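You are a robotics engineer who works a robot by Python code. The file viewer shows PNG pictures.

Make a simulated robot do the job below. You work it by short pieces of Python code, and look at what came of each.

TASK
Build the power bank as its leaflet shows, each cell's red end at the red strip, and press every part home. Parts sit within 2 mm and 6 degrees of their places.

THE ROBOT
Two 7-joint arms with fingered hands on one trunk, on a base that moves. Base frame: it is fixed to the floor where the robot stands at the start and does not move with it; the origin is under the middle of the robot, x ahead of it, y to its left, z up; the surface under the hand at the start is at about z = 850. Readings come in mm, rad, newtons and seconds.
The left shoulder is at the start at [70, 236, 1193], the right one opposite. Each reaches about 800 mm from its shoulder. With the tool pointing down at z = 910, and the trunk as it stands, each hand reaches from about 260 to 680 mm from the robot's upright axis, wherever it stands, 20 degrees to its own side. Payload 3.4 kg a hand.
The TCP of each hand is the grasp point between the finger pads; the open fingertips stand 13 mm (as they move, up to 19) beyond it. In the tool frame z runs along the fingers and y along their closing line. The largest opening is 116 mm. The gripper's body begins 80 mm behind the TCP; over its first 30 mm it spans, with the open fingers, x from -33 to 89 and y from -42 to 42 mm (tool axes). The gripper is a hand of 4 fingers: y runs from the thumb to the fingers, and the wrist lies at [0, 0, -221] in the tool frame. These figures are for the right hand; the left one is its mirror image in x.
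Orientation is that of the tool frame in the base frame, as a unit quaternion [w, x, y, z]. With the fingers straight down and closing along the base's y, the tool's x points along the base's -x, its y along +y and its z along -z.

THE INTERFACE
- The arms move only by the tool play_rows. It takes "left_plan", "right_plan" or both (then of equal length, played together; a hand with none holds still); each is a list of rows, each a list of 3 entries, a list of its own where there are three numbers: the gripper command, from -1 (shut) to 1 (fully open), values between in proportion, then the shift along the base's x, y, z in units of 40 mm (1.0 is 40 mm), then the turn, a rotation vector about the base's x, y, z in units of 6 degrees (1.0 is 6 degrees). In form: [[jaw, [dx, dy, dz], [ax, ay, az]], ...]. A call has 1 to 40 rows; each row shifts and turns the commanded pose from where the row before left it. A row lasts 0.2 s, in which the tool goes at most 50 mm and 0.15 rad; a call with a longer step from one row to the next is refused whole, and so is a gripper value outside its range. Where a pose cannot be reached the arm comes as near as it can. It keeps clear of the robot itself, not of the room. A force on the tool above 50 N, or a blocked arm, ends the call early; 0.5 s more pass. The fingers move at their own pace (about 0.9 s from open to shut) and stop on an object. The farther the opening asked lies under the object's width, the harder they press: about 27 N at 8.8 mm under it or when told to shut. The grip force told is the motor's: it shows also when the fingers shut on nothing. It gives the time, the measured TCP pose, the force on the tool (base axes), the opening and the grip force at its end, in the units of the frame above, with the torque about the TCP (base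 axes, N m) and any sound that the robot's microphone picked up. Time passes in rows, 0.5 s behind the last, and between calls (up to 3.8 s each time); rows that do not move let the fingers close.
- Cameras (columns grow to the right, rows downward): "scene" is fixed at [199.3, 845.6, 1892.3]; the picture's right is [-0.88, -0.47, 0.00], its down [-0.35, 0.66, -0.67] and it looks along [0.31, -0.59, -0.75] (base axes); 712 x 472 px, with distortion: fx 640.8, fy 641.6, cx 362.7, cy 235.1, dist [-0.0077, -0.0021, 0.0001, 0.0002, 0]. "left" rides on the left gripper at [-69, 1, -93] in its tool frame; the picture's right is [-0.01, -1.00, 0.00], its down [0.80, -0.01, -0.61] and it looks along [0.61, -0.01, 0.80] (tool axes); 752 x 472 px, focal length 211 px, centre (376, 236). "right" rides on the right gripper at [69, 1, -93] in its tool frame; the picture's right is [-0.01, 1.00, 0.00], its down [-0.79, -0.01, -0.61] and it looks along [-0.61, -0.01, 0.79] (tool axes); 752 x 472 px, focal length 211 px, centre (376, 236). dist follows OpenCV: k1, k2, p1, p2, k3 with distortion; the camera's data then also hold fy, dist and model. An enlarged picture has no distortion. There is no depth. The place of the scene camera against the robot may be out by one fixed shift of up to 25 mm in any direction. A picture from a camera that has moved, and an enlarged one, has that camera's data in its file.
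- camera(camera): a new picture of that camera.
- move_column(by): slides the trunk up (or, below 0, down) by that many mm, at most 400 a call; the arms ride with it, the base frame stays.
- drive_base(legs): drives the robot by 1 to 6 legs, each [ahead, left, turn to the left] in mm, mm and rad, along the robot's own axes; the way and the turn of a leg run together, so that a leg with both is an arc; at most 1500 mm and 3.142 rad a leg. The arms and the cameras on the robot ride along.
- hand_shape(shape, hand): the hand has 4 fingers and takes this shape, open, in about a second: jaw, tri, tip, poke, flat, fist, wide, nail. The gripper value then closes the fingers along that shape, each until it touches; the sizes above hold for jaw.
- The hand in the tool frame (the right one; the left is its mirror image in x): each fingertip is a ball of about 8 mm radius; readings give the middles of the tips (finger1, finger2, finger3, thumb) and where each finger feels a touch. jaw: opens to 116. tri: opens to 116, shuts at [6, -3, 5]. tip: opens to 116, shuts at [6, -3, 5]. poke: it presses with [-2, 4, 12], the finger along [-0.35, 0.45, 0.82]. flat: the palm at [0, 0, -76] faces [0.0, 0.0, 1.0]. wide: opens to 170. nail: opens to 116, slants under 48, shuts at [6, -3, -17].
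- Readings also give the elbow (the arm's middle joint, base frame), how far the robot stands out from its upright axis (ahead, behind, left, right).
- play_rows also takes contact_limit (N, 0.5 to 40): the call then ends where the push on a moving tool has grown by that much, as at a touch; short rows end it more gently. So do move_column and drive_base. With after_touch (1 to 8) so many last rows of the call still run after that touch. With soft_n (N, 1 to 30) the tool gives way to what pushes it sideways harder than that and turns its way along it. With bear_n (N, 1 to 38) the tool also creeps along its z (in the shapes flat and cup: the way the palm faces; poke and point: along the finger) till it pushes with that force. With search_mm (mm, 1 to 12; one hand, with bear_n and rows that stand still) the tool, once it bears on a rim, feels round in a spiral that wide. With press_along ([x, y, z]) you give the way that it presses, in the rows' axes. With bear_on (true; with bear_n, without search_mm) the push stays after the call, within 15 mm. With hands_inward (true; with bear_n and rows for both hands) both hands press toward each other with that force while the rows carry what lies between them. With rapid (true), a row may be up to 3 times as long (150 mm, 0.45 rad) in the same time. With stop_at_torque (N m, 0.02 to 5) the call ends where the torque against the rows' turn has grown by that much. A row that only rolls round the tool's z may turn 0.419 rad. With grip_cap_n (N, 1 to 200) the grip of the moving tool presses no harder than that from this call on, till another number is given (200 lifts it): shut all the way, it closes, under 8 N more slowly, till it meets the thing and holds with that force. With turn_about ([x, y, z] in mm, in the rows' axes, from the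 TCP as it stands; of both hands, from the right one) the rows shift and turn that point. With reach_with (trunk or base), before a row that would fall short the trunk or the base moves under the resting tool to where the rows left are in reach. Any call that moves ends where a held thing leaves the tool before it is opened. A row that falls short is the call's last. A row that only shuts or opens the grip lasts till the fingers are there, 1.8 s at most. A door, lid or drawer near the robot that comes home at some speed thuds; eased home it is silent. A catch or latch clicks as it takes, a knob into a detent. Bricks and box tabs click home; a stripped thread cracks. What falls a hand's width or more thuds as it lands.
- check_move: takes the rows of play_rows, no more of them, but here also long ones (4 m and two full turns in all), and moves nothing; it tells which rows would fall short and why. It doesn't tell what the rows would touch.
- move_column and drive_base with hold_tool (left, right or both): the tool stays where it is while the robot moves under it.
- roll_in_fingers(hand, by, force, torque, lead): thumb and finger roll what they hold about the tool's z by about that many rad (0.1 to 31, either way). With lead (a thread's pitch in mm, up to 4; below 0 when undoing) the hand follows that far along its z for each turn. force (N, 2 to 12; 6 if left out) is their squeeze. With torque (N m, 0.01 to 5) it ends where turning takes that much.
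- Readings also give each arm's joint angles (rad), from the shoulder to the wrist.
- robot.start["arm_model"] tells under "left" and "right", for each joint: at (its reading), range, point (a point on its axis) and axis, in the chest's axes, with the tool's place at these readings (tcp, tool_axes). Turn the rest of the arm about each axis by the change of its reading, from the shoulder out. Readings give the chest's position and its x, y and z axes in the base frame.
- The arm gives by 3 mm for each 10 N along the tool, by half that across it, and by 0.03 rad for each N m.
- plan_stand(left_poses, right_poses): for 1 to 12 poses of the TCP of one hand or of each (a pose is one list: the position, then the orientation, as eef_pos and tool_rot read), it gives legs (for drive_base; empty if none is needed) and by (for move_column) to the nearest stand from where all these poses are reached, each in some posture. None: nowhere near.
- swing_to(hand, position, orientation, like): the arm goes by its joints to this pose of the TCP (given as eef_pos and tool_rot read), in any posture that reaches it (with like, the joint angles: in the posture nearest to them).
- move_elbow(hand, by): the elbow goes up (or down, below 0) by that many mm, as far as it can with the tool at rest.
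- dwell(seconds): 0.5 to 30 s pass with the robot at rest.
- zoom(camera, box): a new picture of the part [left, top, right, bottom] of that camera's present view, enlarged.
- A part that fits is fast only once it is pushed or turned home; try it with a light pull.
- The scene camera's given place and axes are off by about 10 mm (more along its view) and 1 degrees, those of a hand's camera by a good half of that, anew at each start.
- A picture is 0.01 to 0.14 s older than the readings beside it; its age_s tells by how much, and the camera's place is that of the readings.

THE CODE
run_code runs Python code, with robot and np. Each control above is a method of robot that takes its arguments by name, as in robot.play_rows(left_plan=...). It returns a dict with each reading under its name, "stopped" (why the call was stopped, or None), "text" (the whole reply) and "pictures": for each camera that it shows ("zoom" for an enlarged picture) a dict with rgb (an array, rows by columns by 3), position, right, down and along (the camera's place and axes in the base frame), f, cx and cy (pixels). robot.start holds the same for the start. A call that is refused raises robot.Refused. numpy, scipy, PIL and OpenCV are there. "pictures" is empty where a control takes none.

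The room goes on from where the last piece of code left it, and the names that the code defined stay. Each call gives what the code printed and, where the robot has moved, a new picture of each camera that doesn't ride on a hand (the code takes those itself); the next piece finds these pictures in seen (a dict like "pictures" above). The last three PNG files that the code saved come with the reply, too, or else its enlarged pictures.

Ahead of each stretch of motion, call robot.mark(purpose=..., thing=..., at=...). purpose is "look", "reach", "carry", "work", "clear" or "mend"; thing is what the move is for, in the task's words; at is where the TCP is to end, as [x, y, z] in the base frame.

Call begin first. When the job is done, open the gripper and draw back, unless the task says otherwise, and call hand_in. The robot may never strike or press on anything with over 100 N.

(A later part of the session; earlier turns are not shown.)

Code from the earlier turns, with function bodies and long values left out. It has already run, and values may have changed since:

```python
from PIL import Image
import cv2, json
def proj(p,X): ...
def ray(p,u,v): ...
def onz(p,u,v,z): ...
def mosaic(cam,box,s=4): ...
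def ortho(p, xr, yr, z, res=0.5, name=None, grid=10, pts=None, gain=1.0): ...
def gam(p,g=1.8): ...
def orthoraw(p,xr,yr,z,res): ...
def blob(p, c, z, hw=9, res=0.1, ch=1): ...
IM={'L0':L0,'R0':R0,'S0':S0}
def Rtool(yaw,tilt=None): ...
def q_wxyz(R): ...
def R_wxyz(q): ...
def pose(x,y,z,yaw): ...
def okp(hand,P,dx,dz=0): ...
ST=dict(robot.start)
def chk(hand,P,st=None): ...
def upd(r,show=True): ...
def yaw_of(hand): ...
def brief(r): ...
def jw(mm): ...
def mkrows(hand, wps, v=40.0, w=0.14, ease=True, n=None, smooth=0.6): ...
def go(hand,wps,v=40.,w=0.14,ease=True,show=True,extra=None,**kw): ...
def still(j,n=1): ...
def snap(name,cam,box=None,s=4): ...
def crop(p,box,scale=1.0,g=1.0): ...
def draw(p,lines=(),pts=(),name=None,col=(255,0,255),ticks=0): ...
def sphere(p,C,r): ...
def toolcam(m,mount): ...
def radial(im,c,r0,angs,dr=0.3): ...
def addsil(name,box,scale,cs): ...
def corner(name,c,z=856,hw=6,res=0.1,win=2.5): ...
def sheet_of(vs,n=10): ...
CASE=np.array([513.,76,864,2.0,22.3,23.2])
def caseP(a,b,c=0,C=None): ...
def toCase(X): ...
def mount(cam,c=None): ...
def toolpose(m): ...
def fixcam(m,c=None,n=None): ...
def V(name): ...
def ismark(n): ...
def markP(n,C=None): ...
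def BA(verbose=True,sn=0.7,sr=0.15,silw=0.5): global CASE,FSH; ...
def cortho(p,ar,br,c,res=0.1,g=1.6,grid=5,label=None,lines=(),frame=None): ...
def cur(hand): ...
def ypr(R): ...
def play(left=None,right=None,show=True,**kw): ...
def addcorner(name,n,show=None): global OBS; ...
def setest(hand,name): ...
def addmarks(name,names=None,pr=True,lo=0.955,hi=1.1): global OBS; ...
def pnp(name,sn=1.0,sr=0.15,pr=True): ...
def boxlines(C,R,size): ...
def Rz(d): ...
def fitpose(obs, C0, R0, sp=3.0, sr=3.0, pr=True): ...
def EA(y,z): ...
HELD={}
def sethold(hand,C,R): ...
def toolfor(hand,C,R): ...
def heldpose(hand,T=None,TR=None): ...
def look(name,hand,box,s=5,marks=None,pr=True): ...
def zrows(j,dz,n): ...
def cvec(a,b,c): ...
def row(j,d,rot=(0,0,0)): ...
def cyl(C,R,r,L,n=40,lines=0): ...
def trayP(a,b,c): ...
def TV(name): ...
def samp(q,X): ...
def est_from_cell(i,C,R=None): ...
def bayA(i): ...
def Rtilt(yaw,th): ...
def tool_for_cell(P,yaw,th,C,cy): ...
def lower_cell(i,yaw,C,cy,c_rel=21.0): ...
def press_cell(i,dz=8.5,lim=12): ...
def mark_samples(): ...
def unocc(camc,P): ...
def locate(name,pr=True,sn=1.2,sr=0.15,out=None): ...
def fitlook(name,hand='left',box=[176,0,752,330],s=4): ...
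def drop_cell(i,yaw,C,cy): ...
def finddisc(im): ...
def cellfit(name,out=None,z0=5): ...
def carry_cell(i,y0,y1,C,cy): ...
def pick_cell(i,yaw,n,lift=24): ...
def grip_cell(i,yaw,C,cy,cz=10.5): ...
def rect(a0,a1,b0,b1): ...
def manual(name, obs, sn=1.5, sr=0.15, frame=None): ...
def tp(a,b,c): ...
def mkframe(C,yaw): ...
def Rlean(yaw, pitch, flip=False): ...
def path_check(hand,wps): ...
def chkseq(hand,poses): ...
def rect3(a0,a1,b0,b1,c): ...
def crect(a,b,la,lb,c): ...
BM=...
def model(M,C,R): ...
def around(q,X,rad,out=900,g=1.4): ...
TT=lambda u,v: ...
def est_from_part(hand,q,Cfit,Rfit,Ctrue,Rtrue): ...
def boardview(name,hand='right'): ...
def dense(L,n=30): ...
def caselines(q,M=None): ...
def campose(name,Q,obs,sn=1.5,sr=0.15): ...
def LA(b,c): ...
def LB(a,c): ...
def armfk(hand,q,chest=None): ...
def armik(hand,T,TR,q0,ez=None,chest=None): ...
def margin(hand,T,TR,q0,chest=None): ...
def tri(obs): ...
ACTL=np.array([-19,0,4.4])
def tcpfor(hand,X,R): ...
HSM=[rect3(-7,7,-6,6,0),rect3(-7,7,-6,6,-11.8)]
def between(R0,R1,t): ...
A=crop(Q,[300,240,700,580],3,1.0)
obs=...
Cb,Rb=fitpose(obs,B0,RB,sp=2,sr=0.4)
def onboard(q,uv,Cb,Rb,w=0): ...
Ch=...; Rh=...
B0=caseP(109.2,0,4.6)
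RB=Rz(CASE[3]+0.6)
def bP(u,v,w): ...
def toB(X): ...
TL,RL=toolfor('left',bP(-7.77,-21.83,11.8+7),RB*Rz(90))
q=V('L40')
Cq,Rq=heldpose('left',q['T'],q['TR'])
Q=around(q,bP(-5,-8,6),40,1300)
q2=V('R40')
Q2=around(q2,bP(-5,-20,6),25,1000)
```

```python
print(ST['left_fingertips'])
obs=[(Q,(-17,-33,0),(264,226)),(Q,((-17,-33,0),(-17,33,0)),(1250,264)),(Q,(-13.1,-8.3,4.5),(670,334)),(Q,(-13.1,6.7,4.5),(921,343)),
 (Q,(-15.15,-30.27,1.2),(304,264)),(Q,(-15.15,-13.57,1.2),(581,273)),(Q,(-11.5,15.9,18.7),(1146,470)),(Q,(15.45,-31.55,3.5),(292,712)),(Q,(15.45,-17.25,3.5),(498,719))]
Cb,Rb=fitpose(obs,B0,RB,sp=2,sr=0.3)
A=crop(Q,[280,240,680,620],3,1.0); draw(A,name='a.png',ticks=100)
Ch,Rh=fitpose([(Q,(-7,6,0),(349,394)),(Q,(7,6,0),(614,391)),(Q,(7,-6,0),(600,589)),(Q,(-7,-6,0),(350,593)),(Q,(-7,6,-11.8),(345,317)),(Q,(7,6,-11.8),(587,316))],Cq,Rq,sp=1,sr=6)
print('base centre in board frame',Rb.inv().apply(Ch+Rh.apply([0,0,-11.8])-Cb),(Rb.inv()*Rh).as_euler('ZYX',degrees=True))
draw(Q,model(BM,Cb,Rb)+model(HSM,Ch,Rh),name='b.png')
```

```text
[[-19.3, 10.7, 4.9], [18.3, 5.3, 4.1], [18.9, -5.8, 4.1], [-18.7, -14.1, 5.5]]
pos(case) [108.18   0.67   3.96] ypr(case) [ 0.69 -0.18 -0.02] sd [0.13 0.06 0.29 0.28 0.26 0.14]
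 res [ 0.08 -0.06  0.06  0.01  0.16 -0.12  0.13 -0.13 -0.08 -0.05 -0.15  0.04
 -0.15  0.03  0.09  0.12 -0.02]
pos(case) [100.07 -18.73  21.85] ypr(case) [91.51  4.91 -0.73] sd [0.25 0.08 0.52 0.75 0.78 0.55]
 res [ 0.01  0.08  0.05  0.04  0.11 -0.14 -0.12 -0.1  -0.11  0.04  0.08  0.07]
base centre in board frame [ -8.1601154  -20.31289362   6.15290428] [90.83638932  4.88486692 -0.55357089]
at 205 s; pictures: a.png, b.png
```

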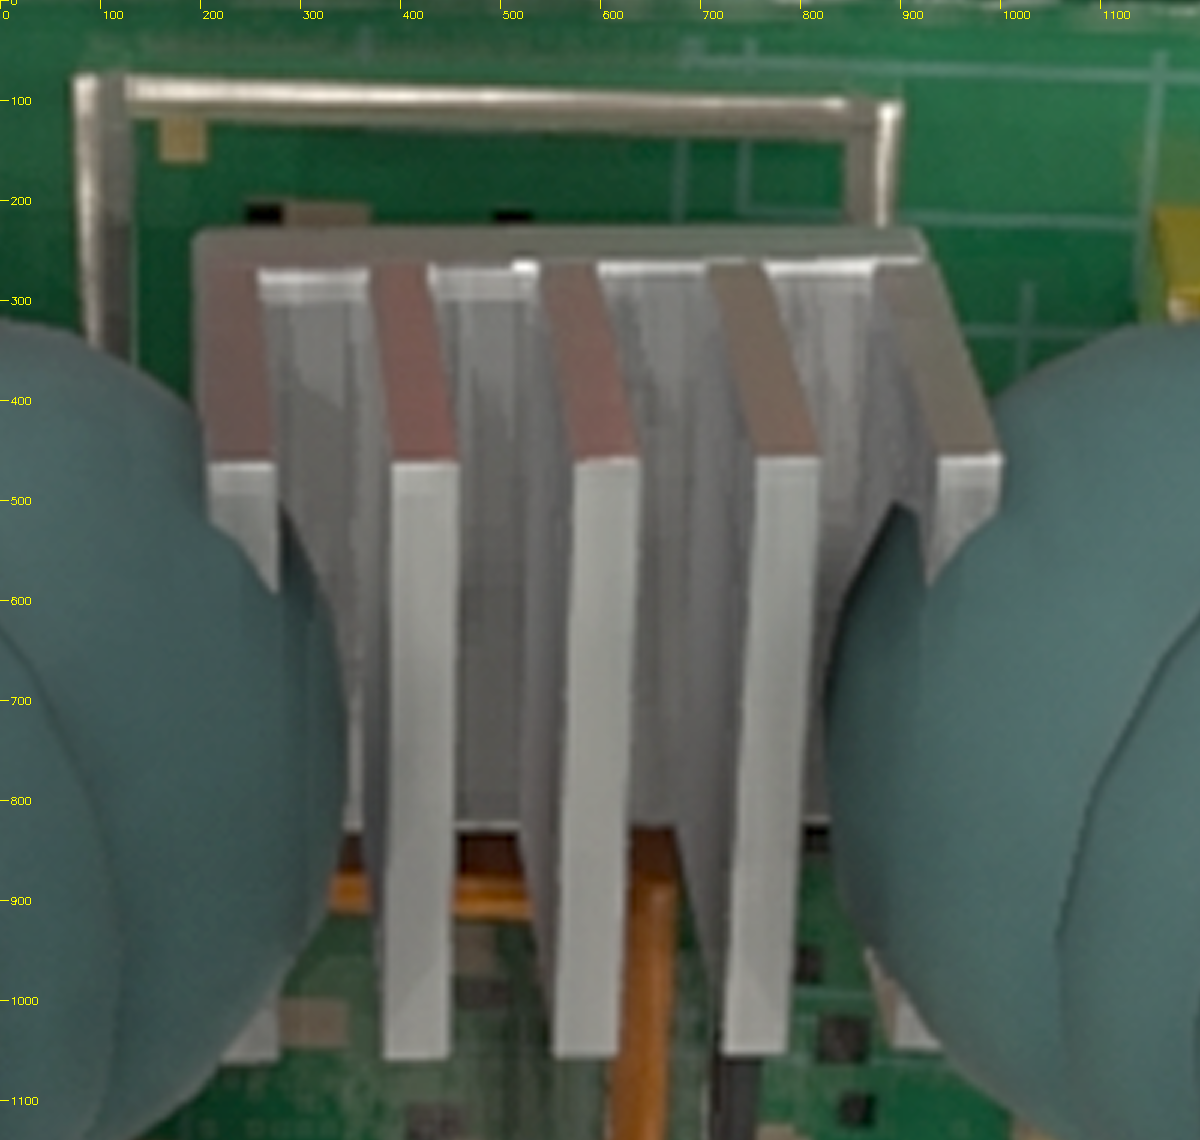

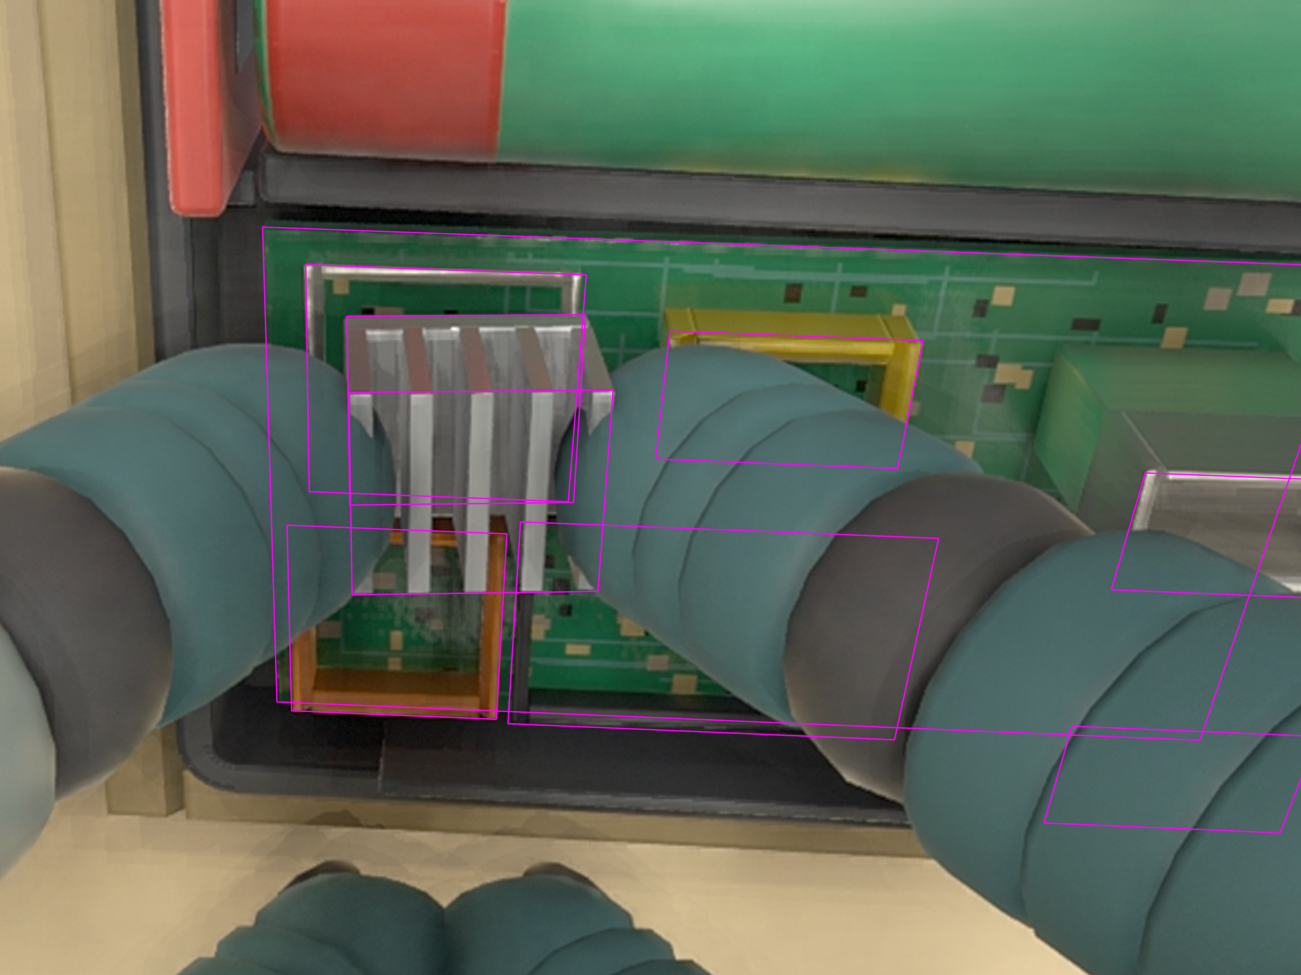

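```python
r=play(left=[row(-1,RB.apply([0.4,-1.4,-0.6])),row(-1,[0,0,-0.8]),row(-1,[0,0,-0.6])],contact_limit=2.0)
snap('L41','left')
q=V('L41'); Q=around(q,bP(-5,-8,6),40,1300); draw(Q,name='a.png',ticks=100); print(ST['left_fingertips'])
```

```text
t=205.9 stopped=stopped in row 3 (left hand): the force on the tool changed by as much as was asked; the commanded pose now lies on the row's line, as far along as the tool got
  left pos [633.6, 63.8, 885.6] ypr [-176.72   -1.8     2.93] F [0.0, 0.1, 1.2] M [0.02, 0.02, -0.05] open 4.2 grip 9.8 elbow [493.2, 339.4, 1065.3]
  right pos [618.1, -37.4, 948.5] ypr [ 90.83 -22.35   1.65] F [0.1, 0.4, 0.2] M [-0.04, 0.03, 0.01] open 0.0 grip 4.4 elbow [463.8, -338.5, 1017.3]
  * left_touch : [[-19.2, 4.6, 5.0], None, None, [-17.6, -10.0, 7.0]]
  * right_touch : [[17.2, 3.2, 4.9], None, None, [18.2, -0.9, 4.9]]
  * left joints allow a turn about the tool's z of : [5.76, -0.175]
  * stopped in row 3 (left hand) : the force on the tool changed by as much as was asked; the commanded pose now lies on the row's line, as far along as the tool got
  est left [633.6  63.8 885.6] case [120.9 -19.7  24.1] reading in case [120.9 -19.7  24.1]
[[-19.3, 10.8, 3.9], [18.3, 5.3, 4.1], [18.9, -5.8, 4.1], [-18.7, -14.1, 5.5]]
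at 206 s; pictures: scene, a.png
```

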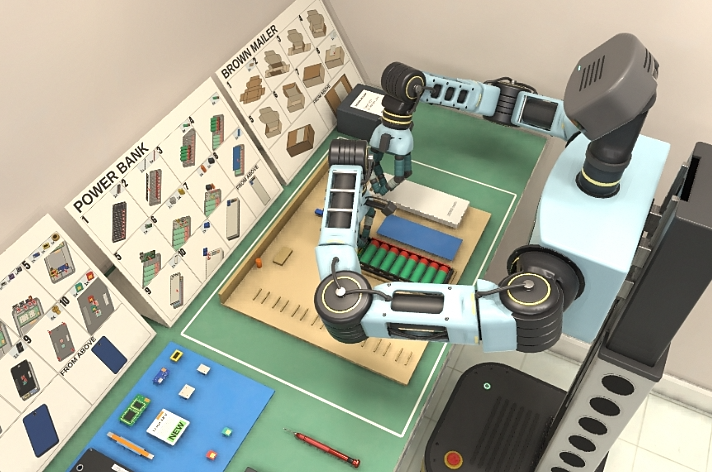

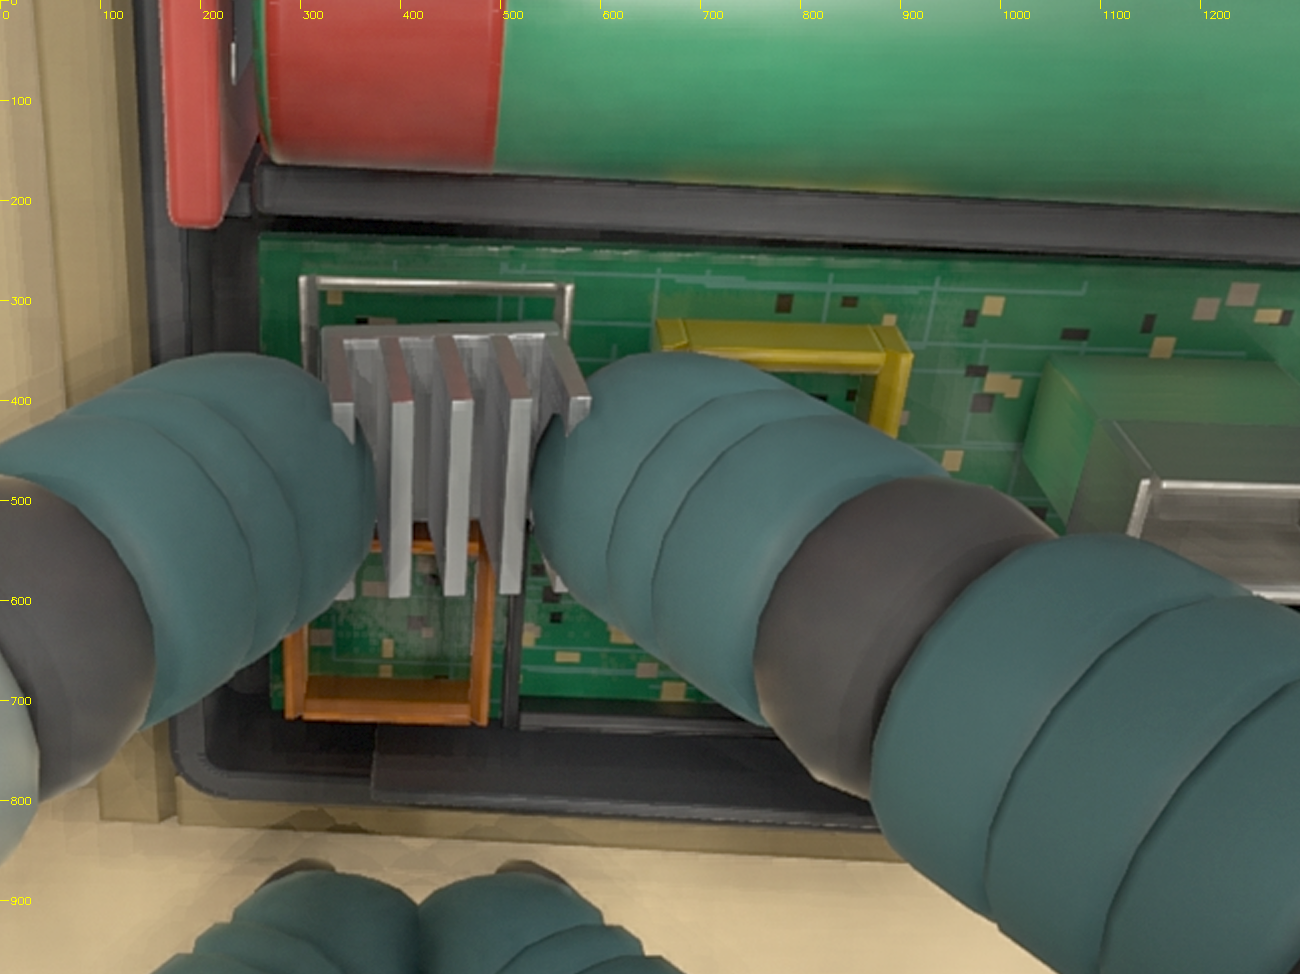

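```python
obs=[(Q,(-17,-33,0),(259,236)),(Q,((-17,-33,0),(-17,33,0)),(1250,274)),(Q,(-13.1,-8.3,4.5),(661,345)),(Q,(-13.1,6.7,4.5),(914,354)),
 (Q,(-15.15,-30.27,1.2),(299,275)),(Q,(-15.15,-13.57,1.2),(575,284)),(Q,(-11.5,15.9,18.7),(1142,478)),(Q,(15.45,-31.55,3.5),(284,720)),(Q,(15.45,-17.25,3.5),(489,727))]
Cb,Rb=fitpose(obs,B0,RB,sp=2,sr=0.3)
A=crop(Q,[260,250,660,630],3,1.0); draw(A,name='a.png',ticks=100)
Cq,Rq=heldpose('left',Q['T'],Q['TR'])
Ch,Rh=fitpose([(Q,(-7,6,0),(331,403)),(Q,(7,6,0),(591,397)),(Q,(7,-6,0),(578,591)),(Q,(-7,-6,0),(332,600)),(Q,(-7,6,-11.8),(321,326)),(Q,(7,6,-11.8),(558,322))],Cq+cvec(0,2,0),Rq,sp=1,sr=8)
print('base centre in board frame',Rb.inv().apply(Ch+Rh.apply([0,0,-11.8])-Cb),(Rb.inv()*Rh).as_euler('ZYX',degrees=True))
print(np.round(Rb.inv().apply(Ch+Rh.apply(HSM[1][:4])-Cb),2))
print('balls',np.round(Rb.inv().apply(Q['T']+Q['TR'].apply(np.array(ST['left_fingertips']))-Cb),1))
print('touch',np.round(Rb.inv().apply(Q['T']+Q['TR'].apply(np.array([ST['left_touch'][0],ST['left_touch'][3]]))-Cb),1))
draw(Q,model(BM,Cb,Rb)+model(HSM,Ch,Rh),name='b.png')
```

```text
pos(case) [108.84   0.33   3.88] ypr(case) [ 0.73 -0.21 -0.02] sd [0.13 0.06 0.29 0.28 0.27 0.14]
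 res [ 0.1  -0.11  0.03 -0.12  0.21 -0.08  0.19 -0.1  -0.06 -0.01 -0.12  0.06
 -0.21  0.02  0.09  0.12 -0.01]
pos(case) [101.15 -19.95  20.53] ypr(case) [91.75  6.59 -0.25] sd [0.24 0.08 0.52 0.74 0.78 0.55]
 res [ 0.01  0.04  0.03  0.05  0.13 -0.13 -0.15 -0.05 -0.09  0.01  0.06  0.07]
base centre in board frame [ -7.85390126 -21.52955651   4.95231477] [ 9.10517105e+01  6.56000196e+00 -3.40669526e-02]
[[ -1.73 -28.37   5.76]
 [ -1.98 -14.47   4.16]
 [-13.98 -14.69   4.15]
 [-13.73 -28.59   5.75]]
balls [[ -7.9 -32.6  16.3]
 [ 29.6 -26.7  14.5]
 [ 30.1 -15.6  13.9]
 [ -7.6  -7.8  13.4]]
touch [[ -7.9 -26.5  14.9]
 [ -6.5 -12.   12.1]]
at 206 s; pictures: a.png, b.png
```

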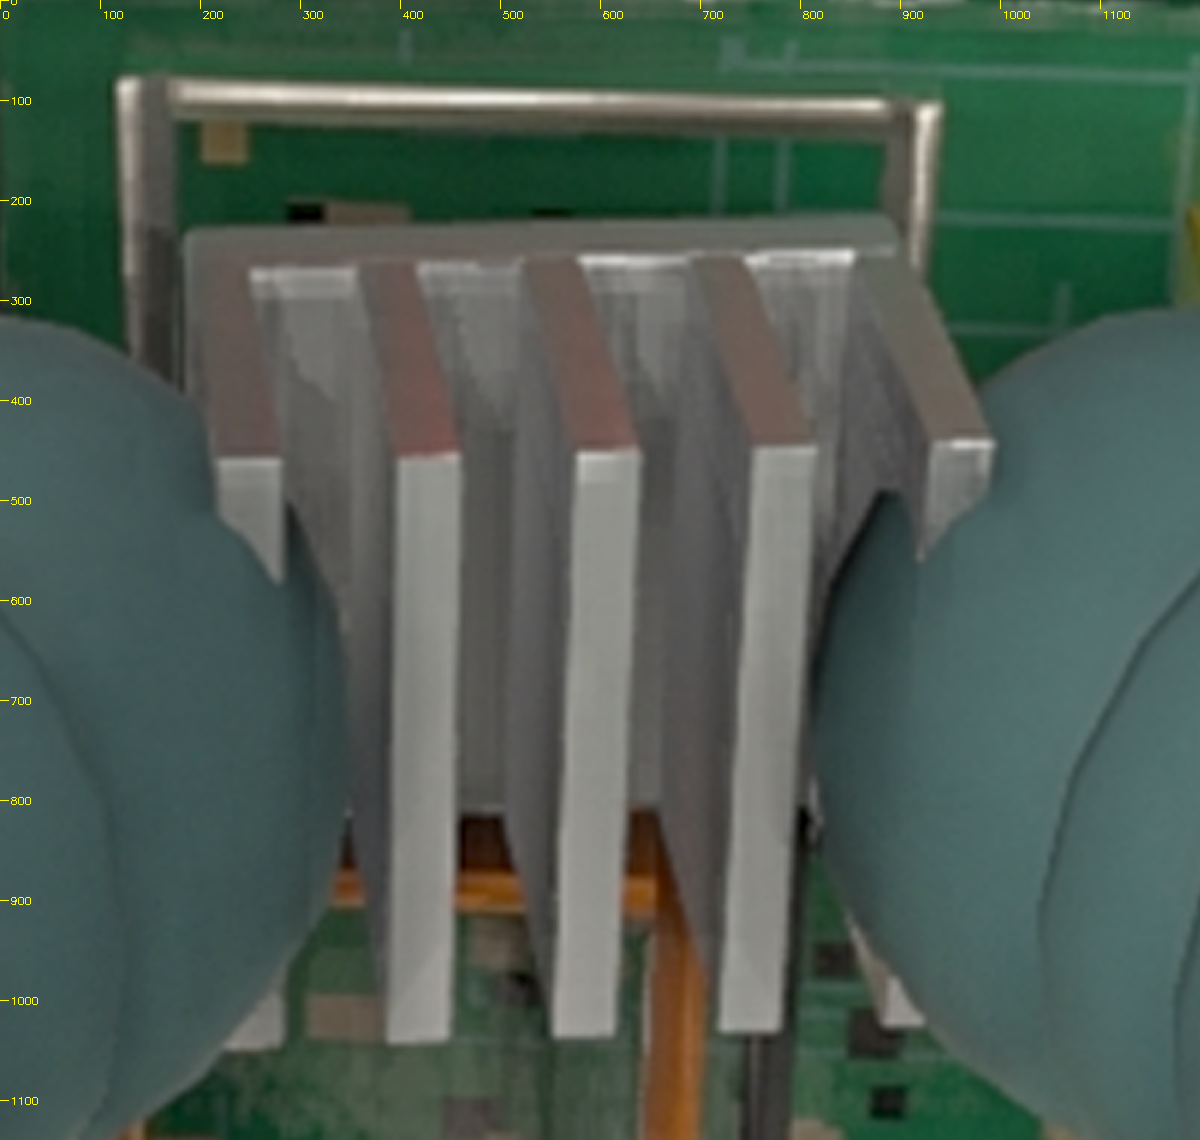

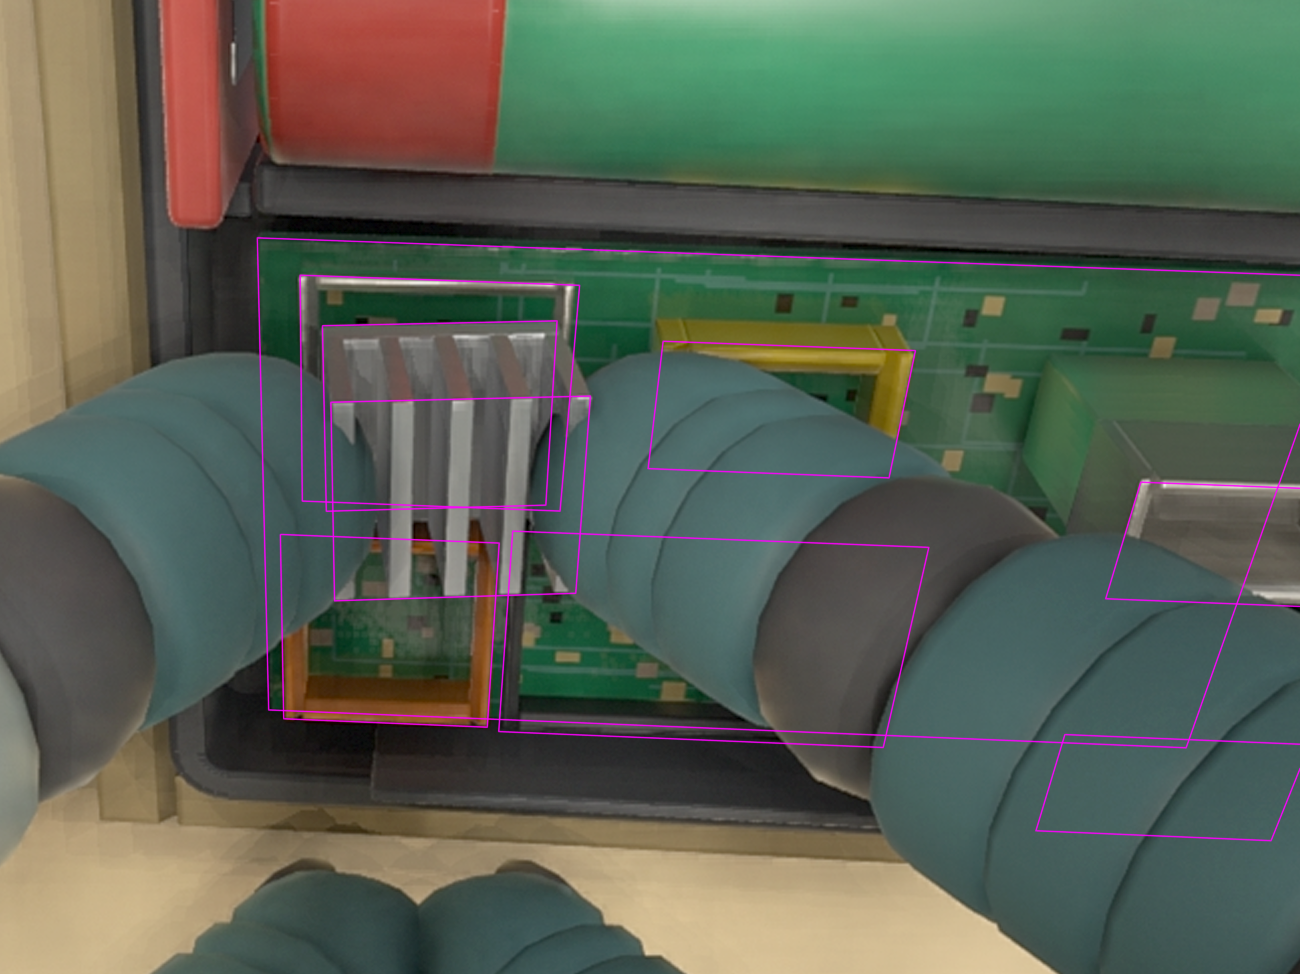

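```python
r=play(left=[row(jw(8),[0,0,0]),row(jw(12),[0,0,0]),row(jw(16),[0,0,0]),row(jw(20),[0,0,0.6])]); print(r.get('heard'))
snap('L42','left')
q=V('L42'); Q=around(q,bP(-5,-8,6),40,1300); draw(Q,name='a.png',ticks=100); print(ST['left_fingertips'])
```

```text
t=207.7 stopped=None
  left pos [633.3, 63.9, 886.0] ypr [-176.72   -1.8     2.93] F [-0.3, 0.1, -0.3] M [-0.01, 0.01, 0.02] open 20.7 grip 0.0 elbow [491.7, 337.7, 1063.3]
  right pos [618.2, -37.5, 948.5] ypr [ 90.76 -22.44   1.58] F [0.7, -0.4, 0.8] M [0.01, -0.02, 0.02] open 0.0 grip 4.9 elbow [463.8, -338.5, 1017.3]
  * right_touch : [[18.0, 3.6, 5.2], None, None, [18.0, -1.3, 5.1]]
  * left joints allow a turn about the tool's z of : [5.76, -0.175]
  est left [633.6  63.8 886.2] case [120.9 -19.7  24.7] reading in case [120.6 -19.6  24.5]
None
[[-19.3, 17.7, 5.0], [19.3, 17.6, 5.0], [18.8, -17.5, 5.1], [-17.5, -18.6, 3.6]]
at 208 s; pictures: scene, a.png
```

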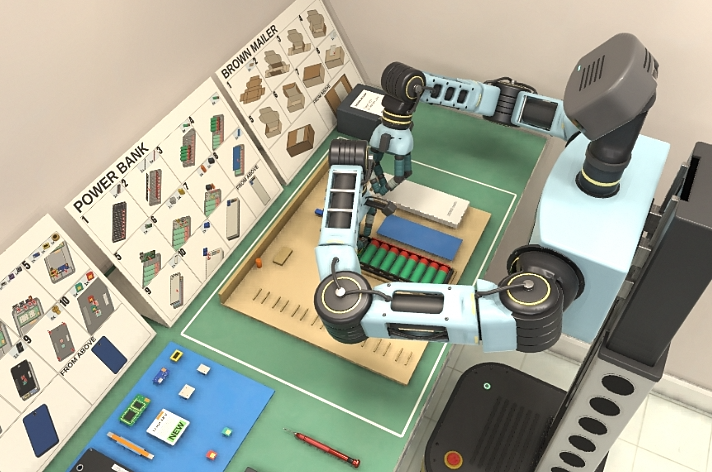

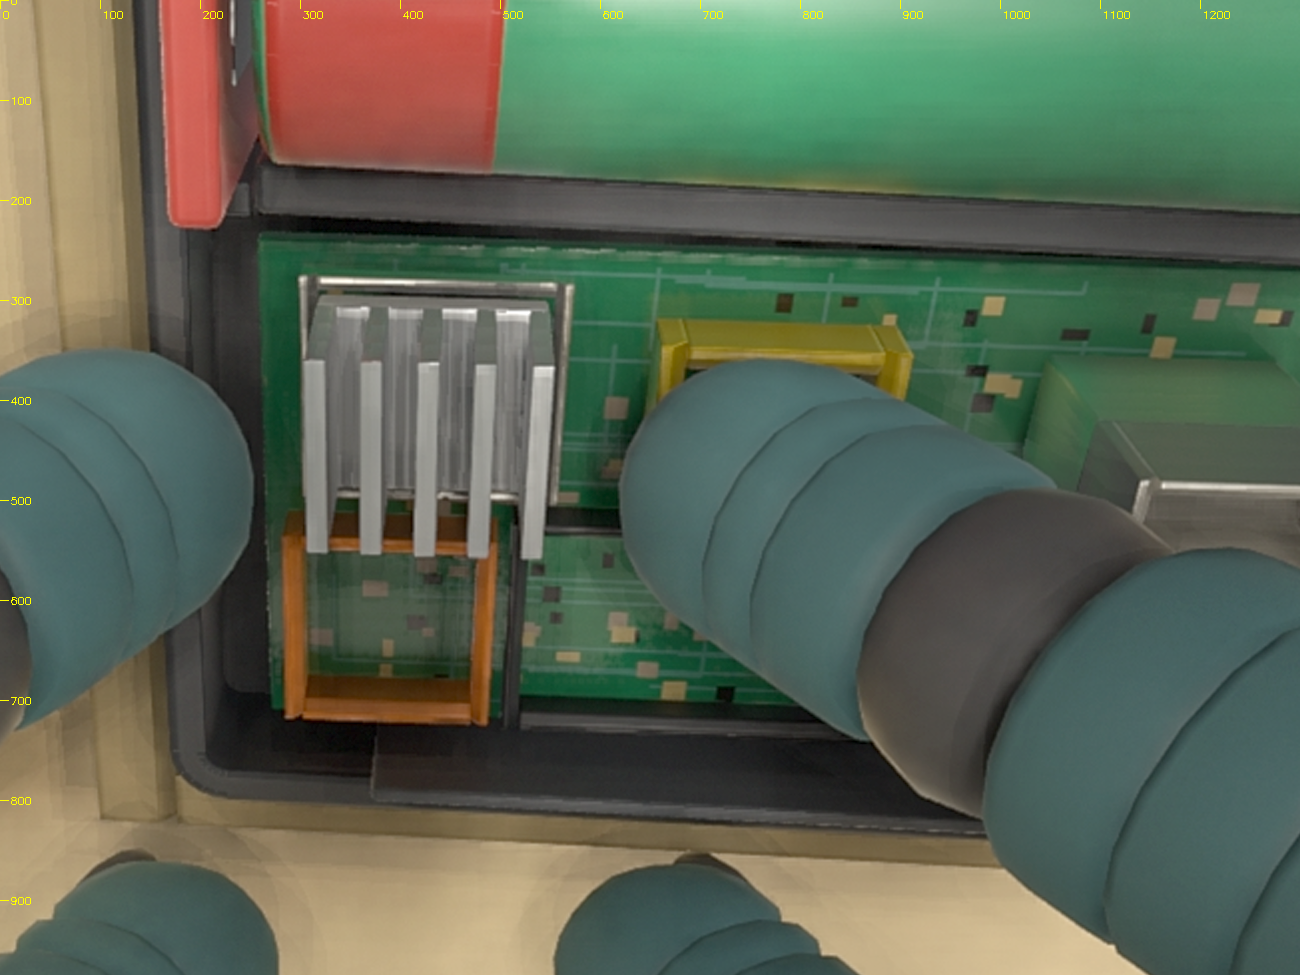

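```python
obs=[(Q,(-17,-33,0),(259,236)),(Q,((-17,-33,0),(-17,33,0)),(1250,274)),(Q,(-13.1,-8.3,4.5),(661,345)),(Q,(-13.1,6.7,4.5),(914,354)),
 (Q,(-15.15,-30.27,1.2),(299,275)),(Q,(-15.15,-13.57,1.2),(575,284)),(Q,(-11.5,15.9,18.7),(1142,478)),(Q,(15.45,-31.55,3.5),(284,720)),(Q,(15.45,-17.25,3.5),(489,727))]
Cb,Rb=fitpose(obs,B0,RB,sp=2,sr=0.3,pr=False)
Ch,Rh=fitpose([(Q,(-7,6,0),(304,361)),(Q,(7,6,0),(555,367)),(Q,(7,-6,0),(542,559)),(Q,(-7,-6,0),(307,552)),(Q,(-7,6,-11.8),(318,294)),(Q,(7,6,-11.8),(546,300))],Cb+Rb.apply([-7.8,-21.8,12.3]),Rb*Rz(90),sp=1.5,sr=8)
print('base centre in board frame',Rb.inv().apply(Ch+Rh.apply([0,0,-11.8])-Cb),(Rb.inv()*Rh).as_euler('ZYX',degrees=True))
print(np.round(Rb.inv().apply(Ch+Rh.apply(HSM[1][:4])-Cb),2))
est_from_part('left',Q,Cb,Rb,B0,RB); p,R=cur('left'); print(toB(p+R.apply(ACTL)))
A=crop(Q,[260,250,660,630],3,1.0); draw(A,model(HSM,Cb+Rb.apply([-7.77,-21.83,11.8]),Rb*Rz(90)),name='a.png',ticks=100)
```

```text
pos(case) [101.06 -21.84  15.8 ] ypr(case) [91.18  0.74 -1.23] sd [0.26 0.08 0.59 0.73 0.77 0.53]
 res [-0.04  0.06  0.03  0.04  0.06 -0.07 -0.04 -0.11 -0.06  0.03  0.05  0.05]
base centre in board frame [ -7.77281701 -22.19386236   0.08133346] [90.4451107   0.68998526 -0.99240929]
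[[ -1.72 -29.15   0.27]
 [ -1.83 -15.15   0.1 ]
 [-13.83 -15.24  -0.11]
 [-13.72 -29.24   0.06]]
[ -7.97177802 -21.71513576  15.53782201]
at 208 s; pictures: a.png
```

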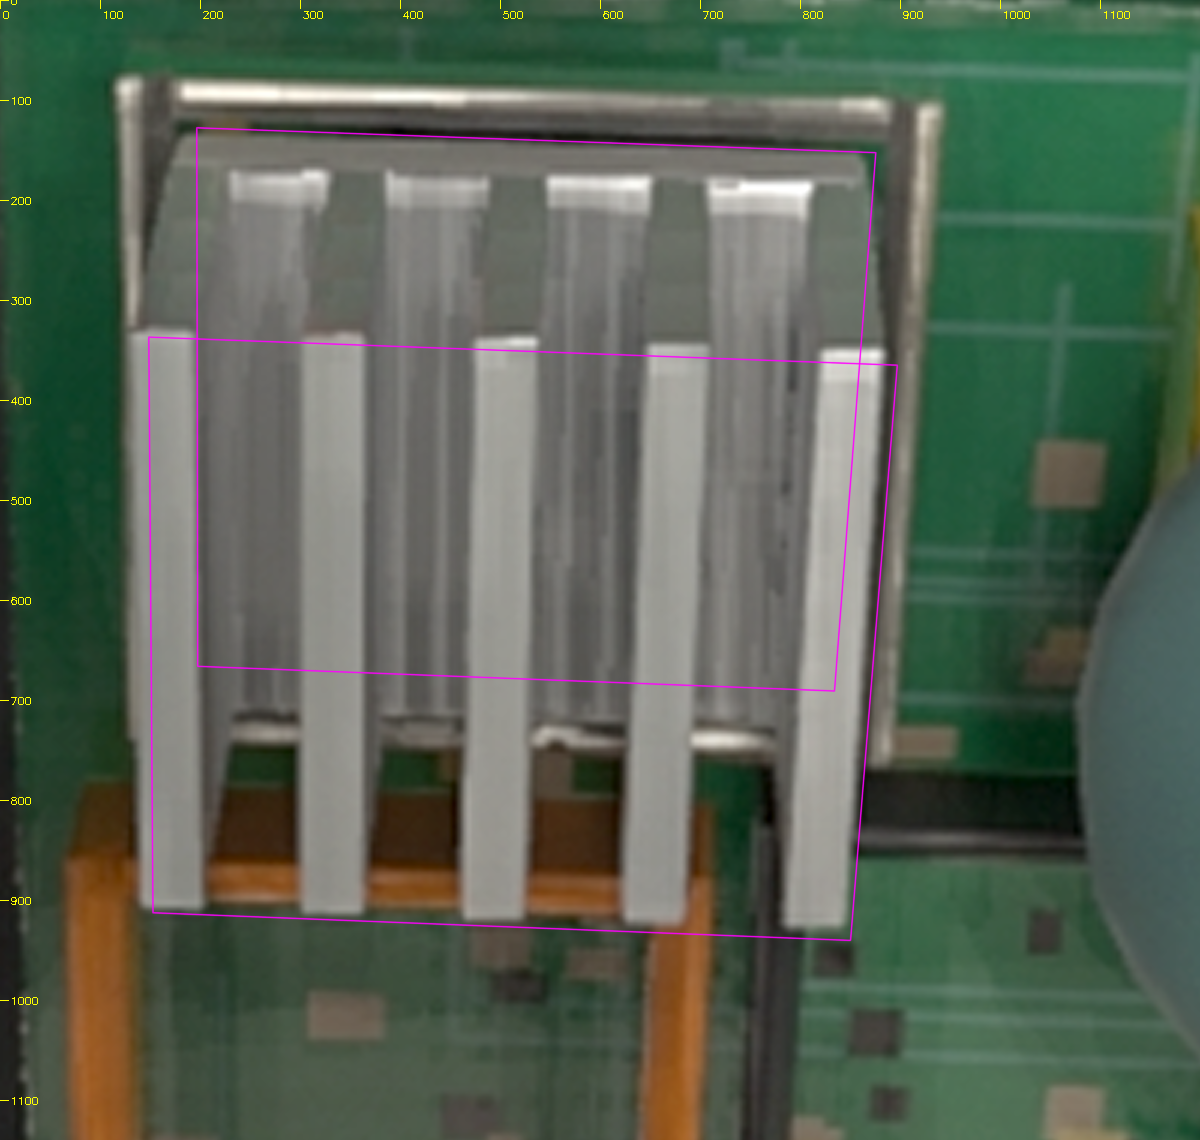

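```python
robot.mark(purpose='work',thing='heat sink',at=[float(x) for x in cur('left')[0]+[0,0,3]])
r=play(left=[row(jw(18),[0,0,4]),row(jw(8),RB.apply([0.2,-0.3,3])),row(-1,[0,0,0.5]),row(-1,[0,0,-0.5])],show=False)
r=play(left=zrows(-1,-8,6),contact_limit=7); print(r.get('heard'))
snap('L43','left')
q=V('L43'); Q=around(q,bP(-5,-8,6),40,1300); draw(Q,name='a.png',ticks=100); print(ST['left_fingertips'])
```

```text
t=211.5 stopped=stopped in row 6 (left hand): the force on the tool changed by as much as was asked; the commanded pose now lies on the row's line, as far along as the tool got
  left pos [632.8, 63.0, 890.9] ypr [-176.61   -1.81    2.93] F [-0.1, 2.2, 2.5] M [0.0, 0.0, -0.03] open 0.0 grip 10.5 elbow [492.8, 336.0, 1063.4]
  right pos [618.0, -37.2, 948.6] ypr [ 90.92 -22.36   1.64] F [-0.4, -0.1, 0.5] M [-0.03, -0.01, 0.02] open 0.0 grip 4.5 elbow [463.8, -338.5, 1017.3]
  * right_touch : [[18.7, 3.9, 4.8], None, None, [19.1, -0.4, 5.4]]
  * left joints allow a turn about the tool's z of : [5.76, -0.175]
  * heard : snap
  * stopped in row 6 (left hand) : the force on the tool changed by as much as was asked; the commanded pose now lies on the row's line, as far along as the tool got
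  est left [632.8  63.  890.9] case [120.1 -20.5  29.4] reading in case [120.1 -20.5  29.4]
snap
[[-18.9, 6.3, 3.8], [18.7, 4.9, 4.9], [19.6, -6.0, 4.7], [-17.5, -5.1, 4.2]]
at 212 s; pictures: scene, a.png
```

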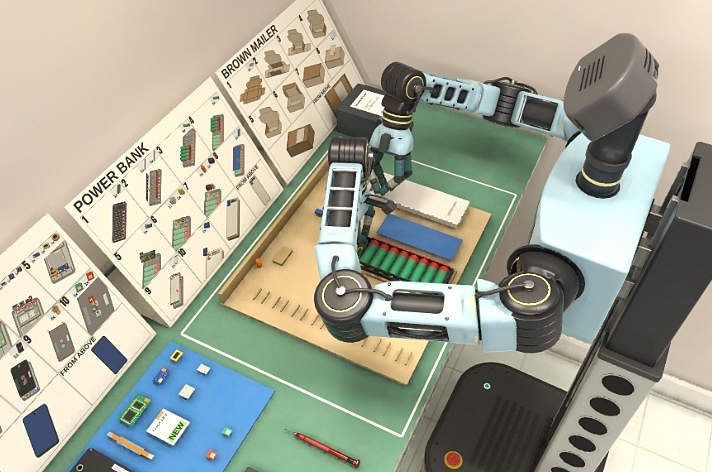

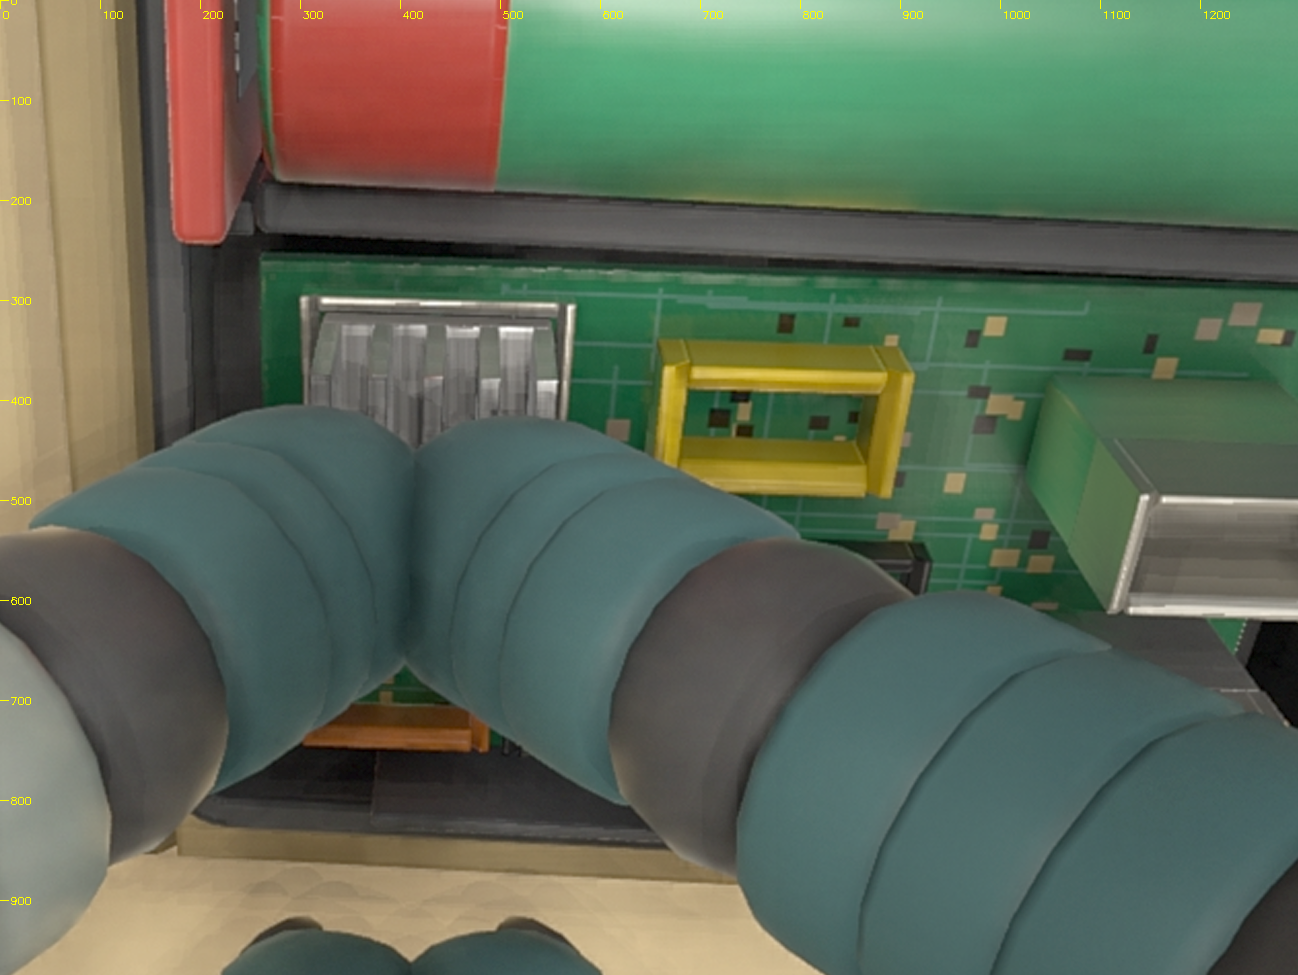

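```python
X=caseP(272,116,10); ims=[]; VV={}
snap('S31','scene',[200,200,330,320],6)
for n in ['L43','L39','R0','R20','R21','R33','R34','R39','L0','L20','L21','L26','R24','R26','S31']:
    try: q=V(n) if n[0]!='S' else IM[n]
    except Exception as e: print(n,e); continue
    uv=proj(q,X); H,W=q['rgb'].shape[:2]
    if 0<uv[0]<W and 0<uv[1]<H and (X-q['position'])@q['along']>0 and len(ims)<12:
        VV[n]=around(q,X,30,480,1.2); im=draw(VV[n],pts=[X]); cv2.putText(im,n+' %s'%np.round(toCase(q['position'])),(5,15),0,0.5,(255,0,0)); ims.append(cv2.resize(im,(480,360)))
while len(ims)%3: ims.append(np.zeros_like(ims[0]))
Image.fromarray(np.vstack([np.hstack(ims[i:i+3]) for i in range(0,len(ims),3)])).save('a.png')
```

```text
at 212 s; pictures: a.png
```

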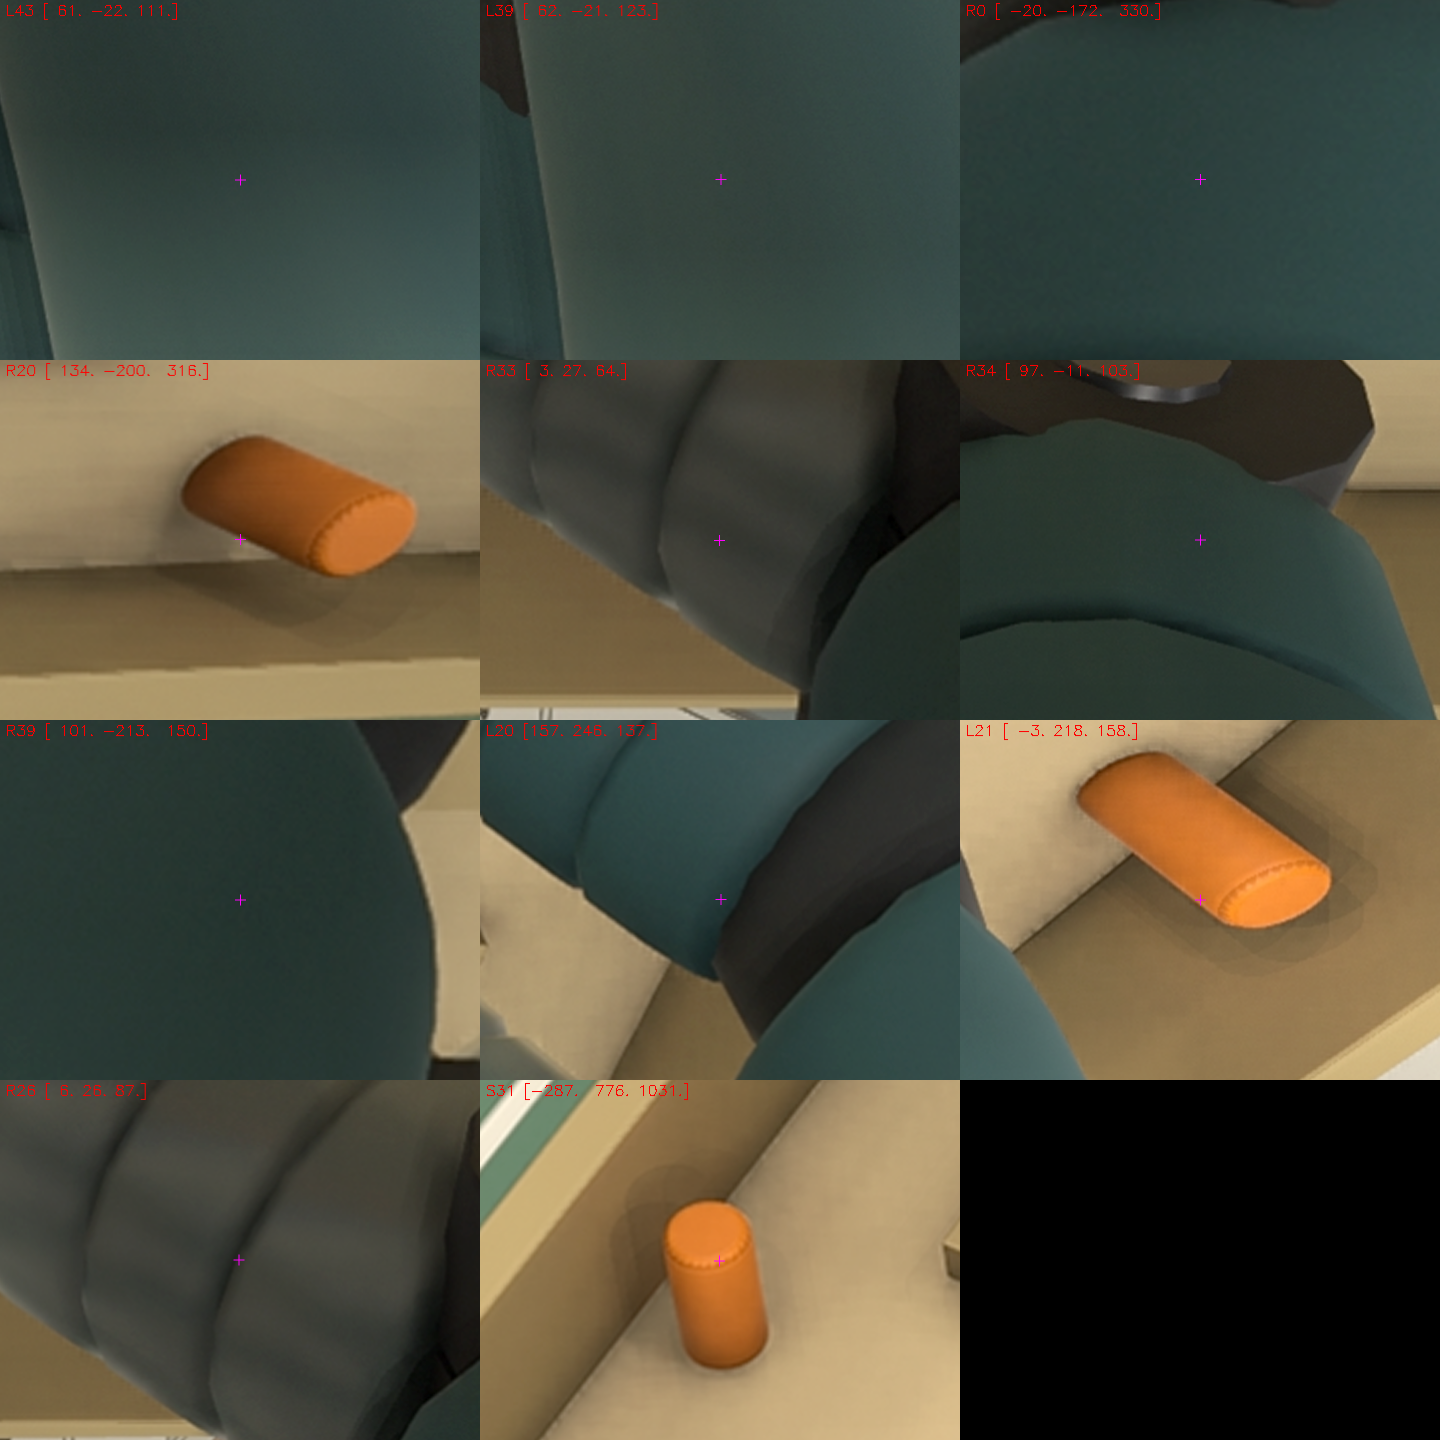

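```python
X,e=tri([(VV['R20'],(364,174)),(VV['L21'],(316,175))]); print(toCase(X),e); BT=toCase(X)
for n,uv in [('R20',(60,209)),('R20',(450,192)),('L21',(60,226)),('L21',(300,22))]: print(n,np.round(toCase(onz(VV[n],*uv,CASE[2]-3)),1))
for n,uv in [('R20',(10,316)),('R20',(450,298)),('R20',(420,358)),('L21',(370,335)),('L21',(450,355))]: print(n,np.round(toCase(onz(VV[n],*uv,CASE[2]+27)),1))
def vcyl(X,r,h):
    t=np.linspace(0,2*np.pi,40); return [np.array(X)+np.c_[r*np.cos(t),r*np.sin(t),np.full(40,z)] for z in (0,-h)]
Image.fromarray(np.hstack([cv2.resize(draw(VV[n],vcyl(X,5.5,BT[2]+3)),(720,540)) for n in ('R20','L21')])).save('a.png')
qL=np.array(ST['left_joint angles'])
for lean in (20,28,35):
  for P,yaw in [(caseP(BT[0],BT[1],16),1.9),(caseP(117.5,-24.4,24),1.9),(caseP(117.5,-24.4,24),-10)]:
    R=Rlean(yaw,lean,True); print(lean,yaw,margin('left',tcpfor('left',P,R),R,qL))
```

```text
[268.40229371 123.07757711  16.77955265] [0.37, 0.37]
R20 [280.7 108.2  -3. ]
R20 [280.6 157.6  -3. ]
L21 [279.3  94.5  -3. ]
L21 [278.3 132.3  -3. ]
R20 [280.7  80.3  27. ]
R20 [280.7 132.2  27. ]
R20 [288.7 133.4  27. ]
L21 [279.8 108.4  27. ]
L21 [293.2 107.1  27. ]
20 1.9 (np.float64(0.646), array([ 1.45,  0.64, -1.43,  1.36, -1.92,  1.36,  2.34]), array([ 470.,  388., 1086.]))
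20 1.9 (np.float64(0.168), array([ 1.11,  0.4 , -1.12,  1.88, -2.27,  1.84,  2.82]), array([ 475.,  329., 1006.]))
20 -10 (np.float64(0.316), array([ 1.21,  0.48, -1.21,  1.9 , -2.14,  1.69,  2.67]), array([ 477.,  349., 1030.]))
28 1.9 (np.float64(0.613), array([ 1.24,  0.69, -1.18,  1.54, -2.19,  1.39,  2.39]), array([ 454.,  401., 1046.]))
28 1.9 (np.float64(0.162), array([ 1.04,  0.41, -1.11,  1.99, -2.45,  1.84,  2.84]), array([466., 333., 990.]))
28 -10 (np.float64(0.31), array([ 1.1 ,  0.5 , -1.16,  2.03, -2.34,  1.7 ,  2.69]), array([ 465.,  356., 1006.]))
35 1.9 (np.float64(0.529), array([ 1.18,  0.75, -1.18,  1.66, -2.31,  1.32,  2.47]), array([ 441.,  414., 1038.]))
35 1.9 (np.float64(0.159), array([ 0.97,  0.42, -1.11,  2.08, -2.62,  1.85,  2.84]), array([457., 334., 974.]))
35 -10 (np.float64(0.309), array([ 0.98,  0.51, -1.11,  2.12, -2.53,  1.7 ,  2.68]), array([451., 359., 982.]))
at 212 s; pictures: a.png
```

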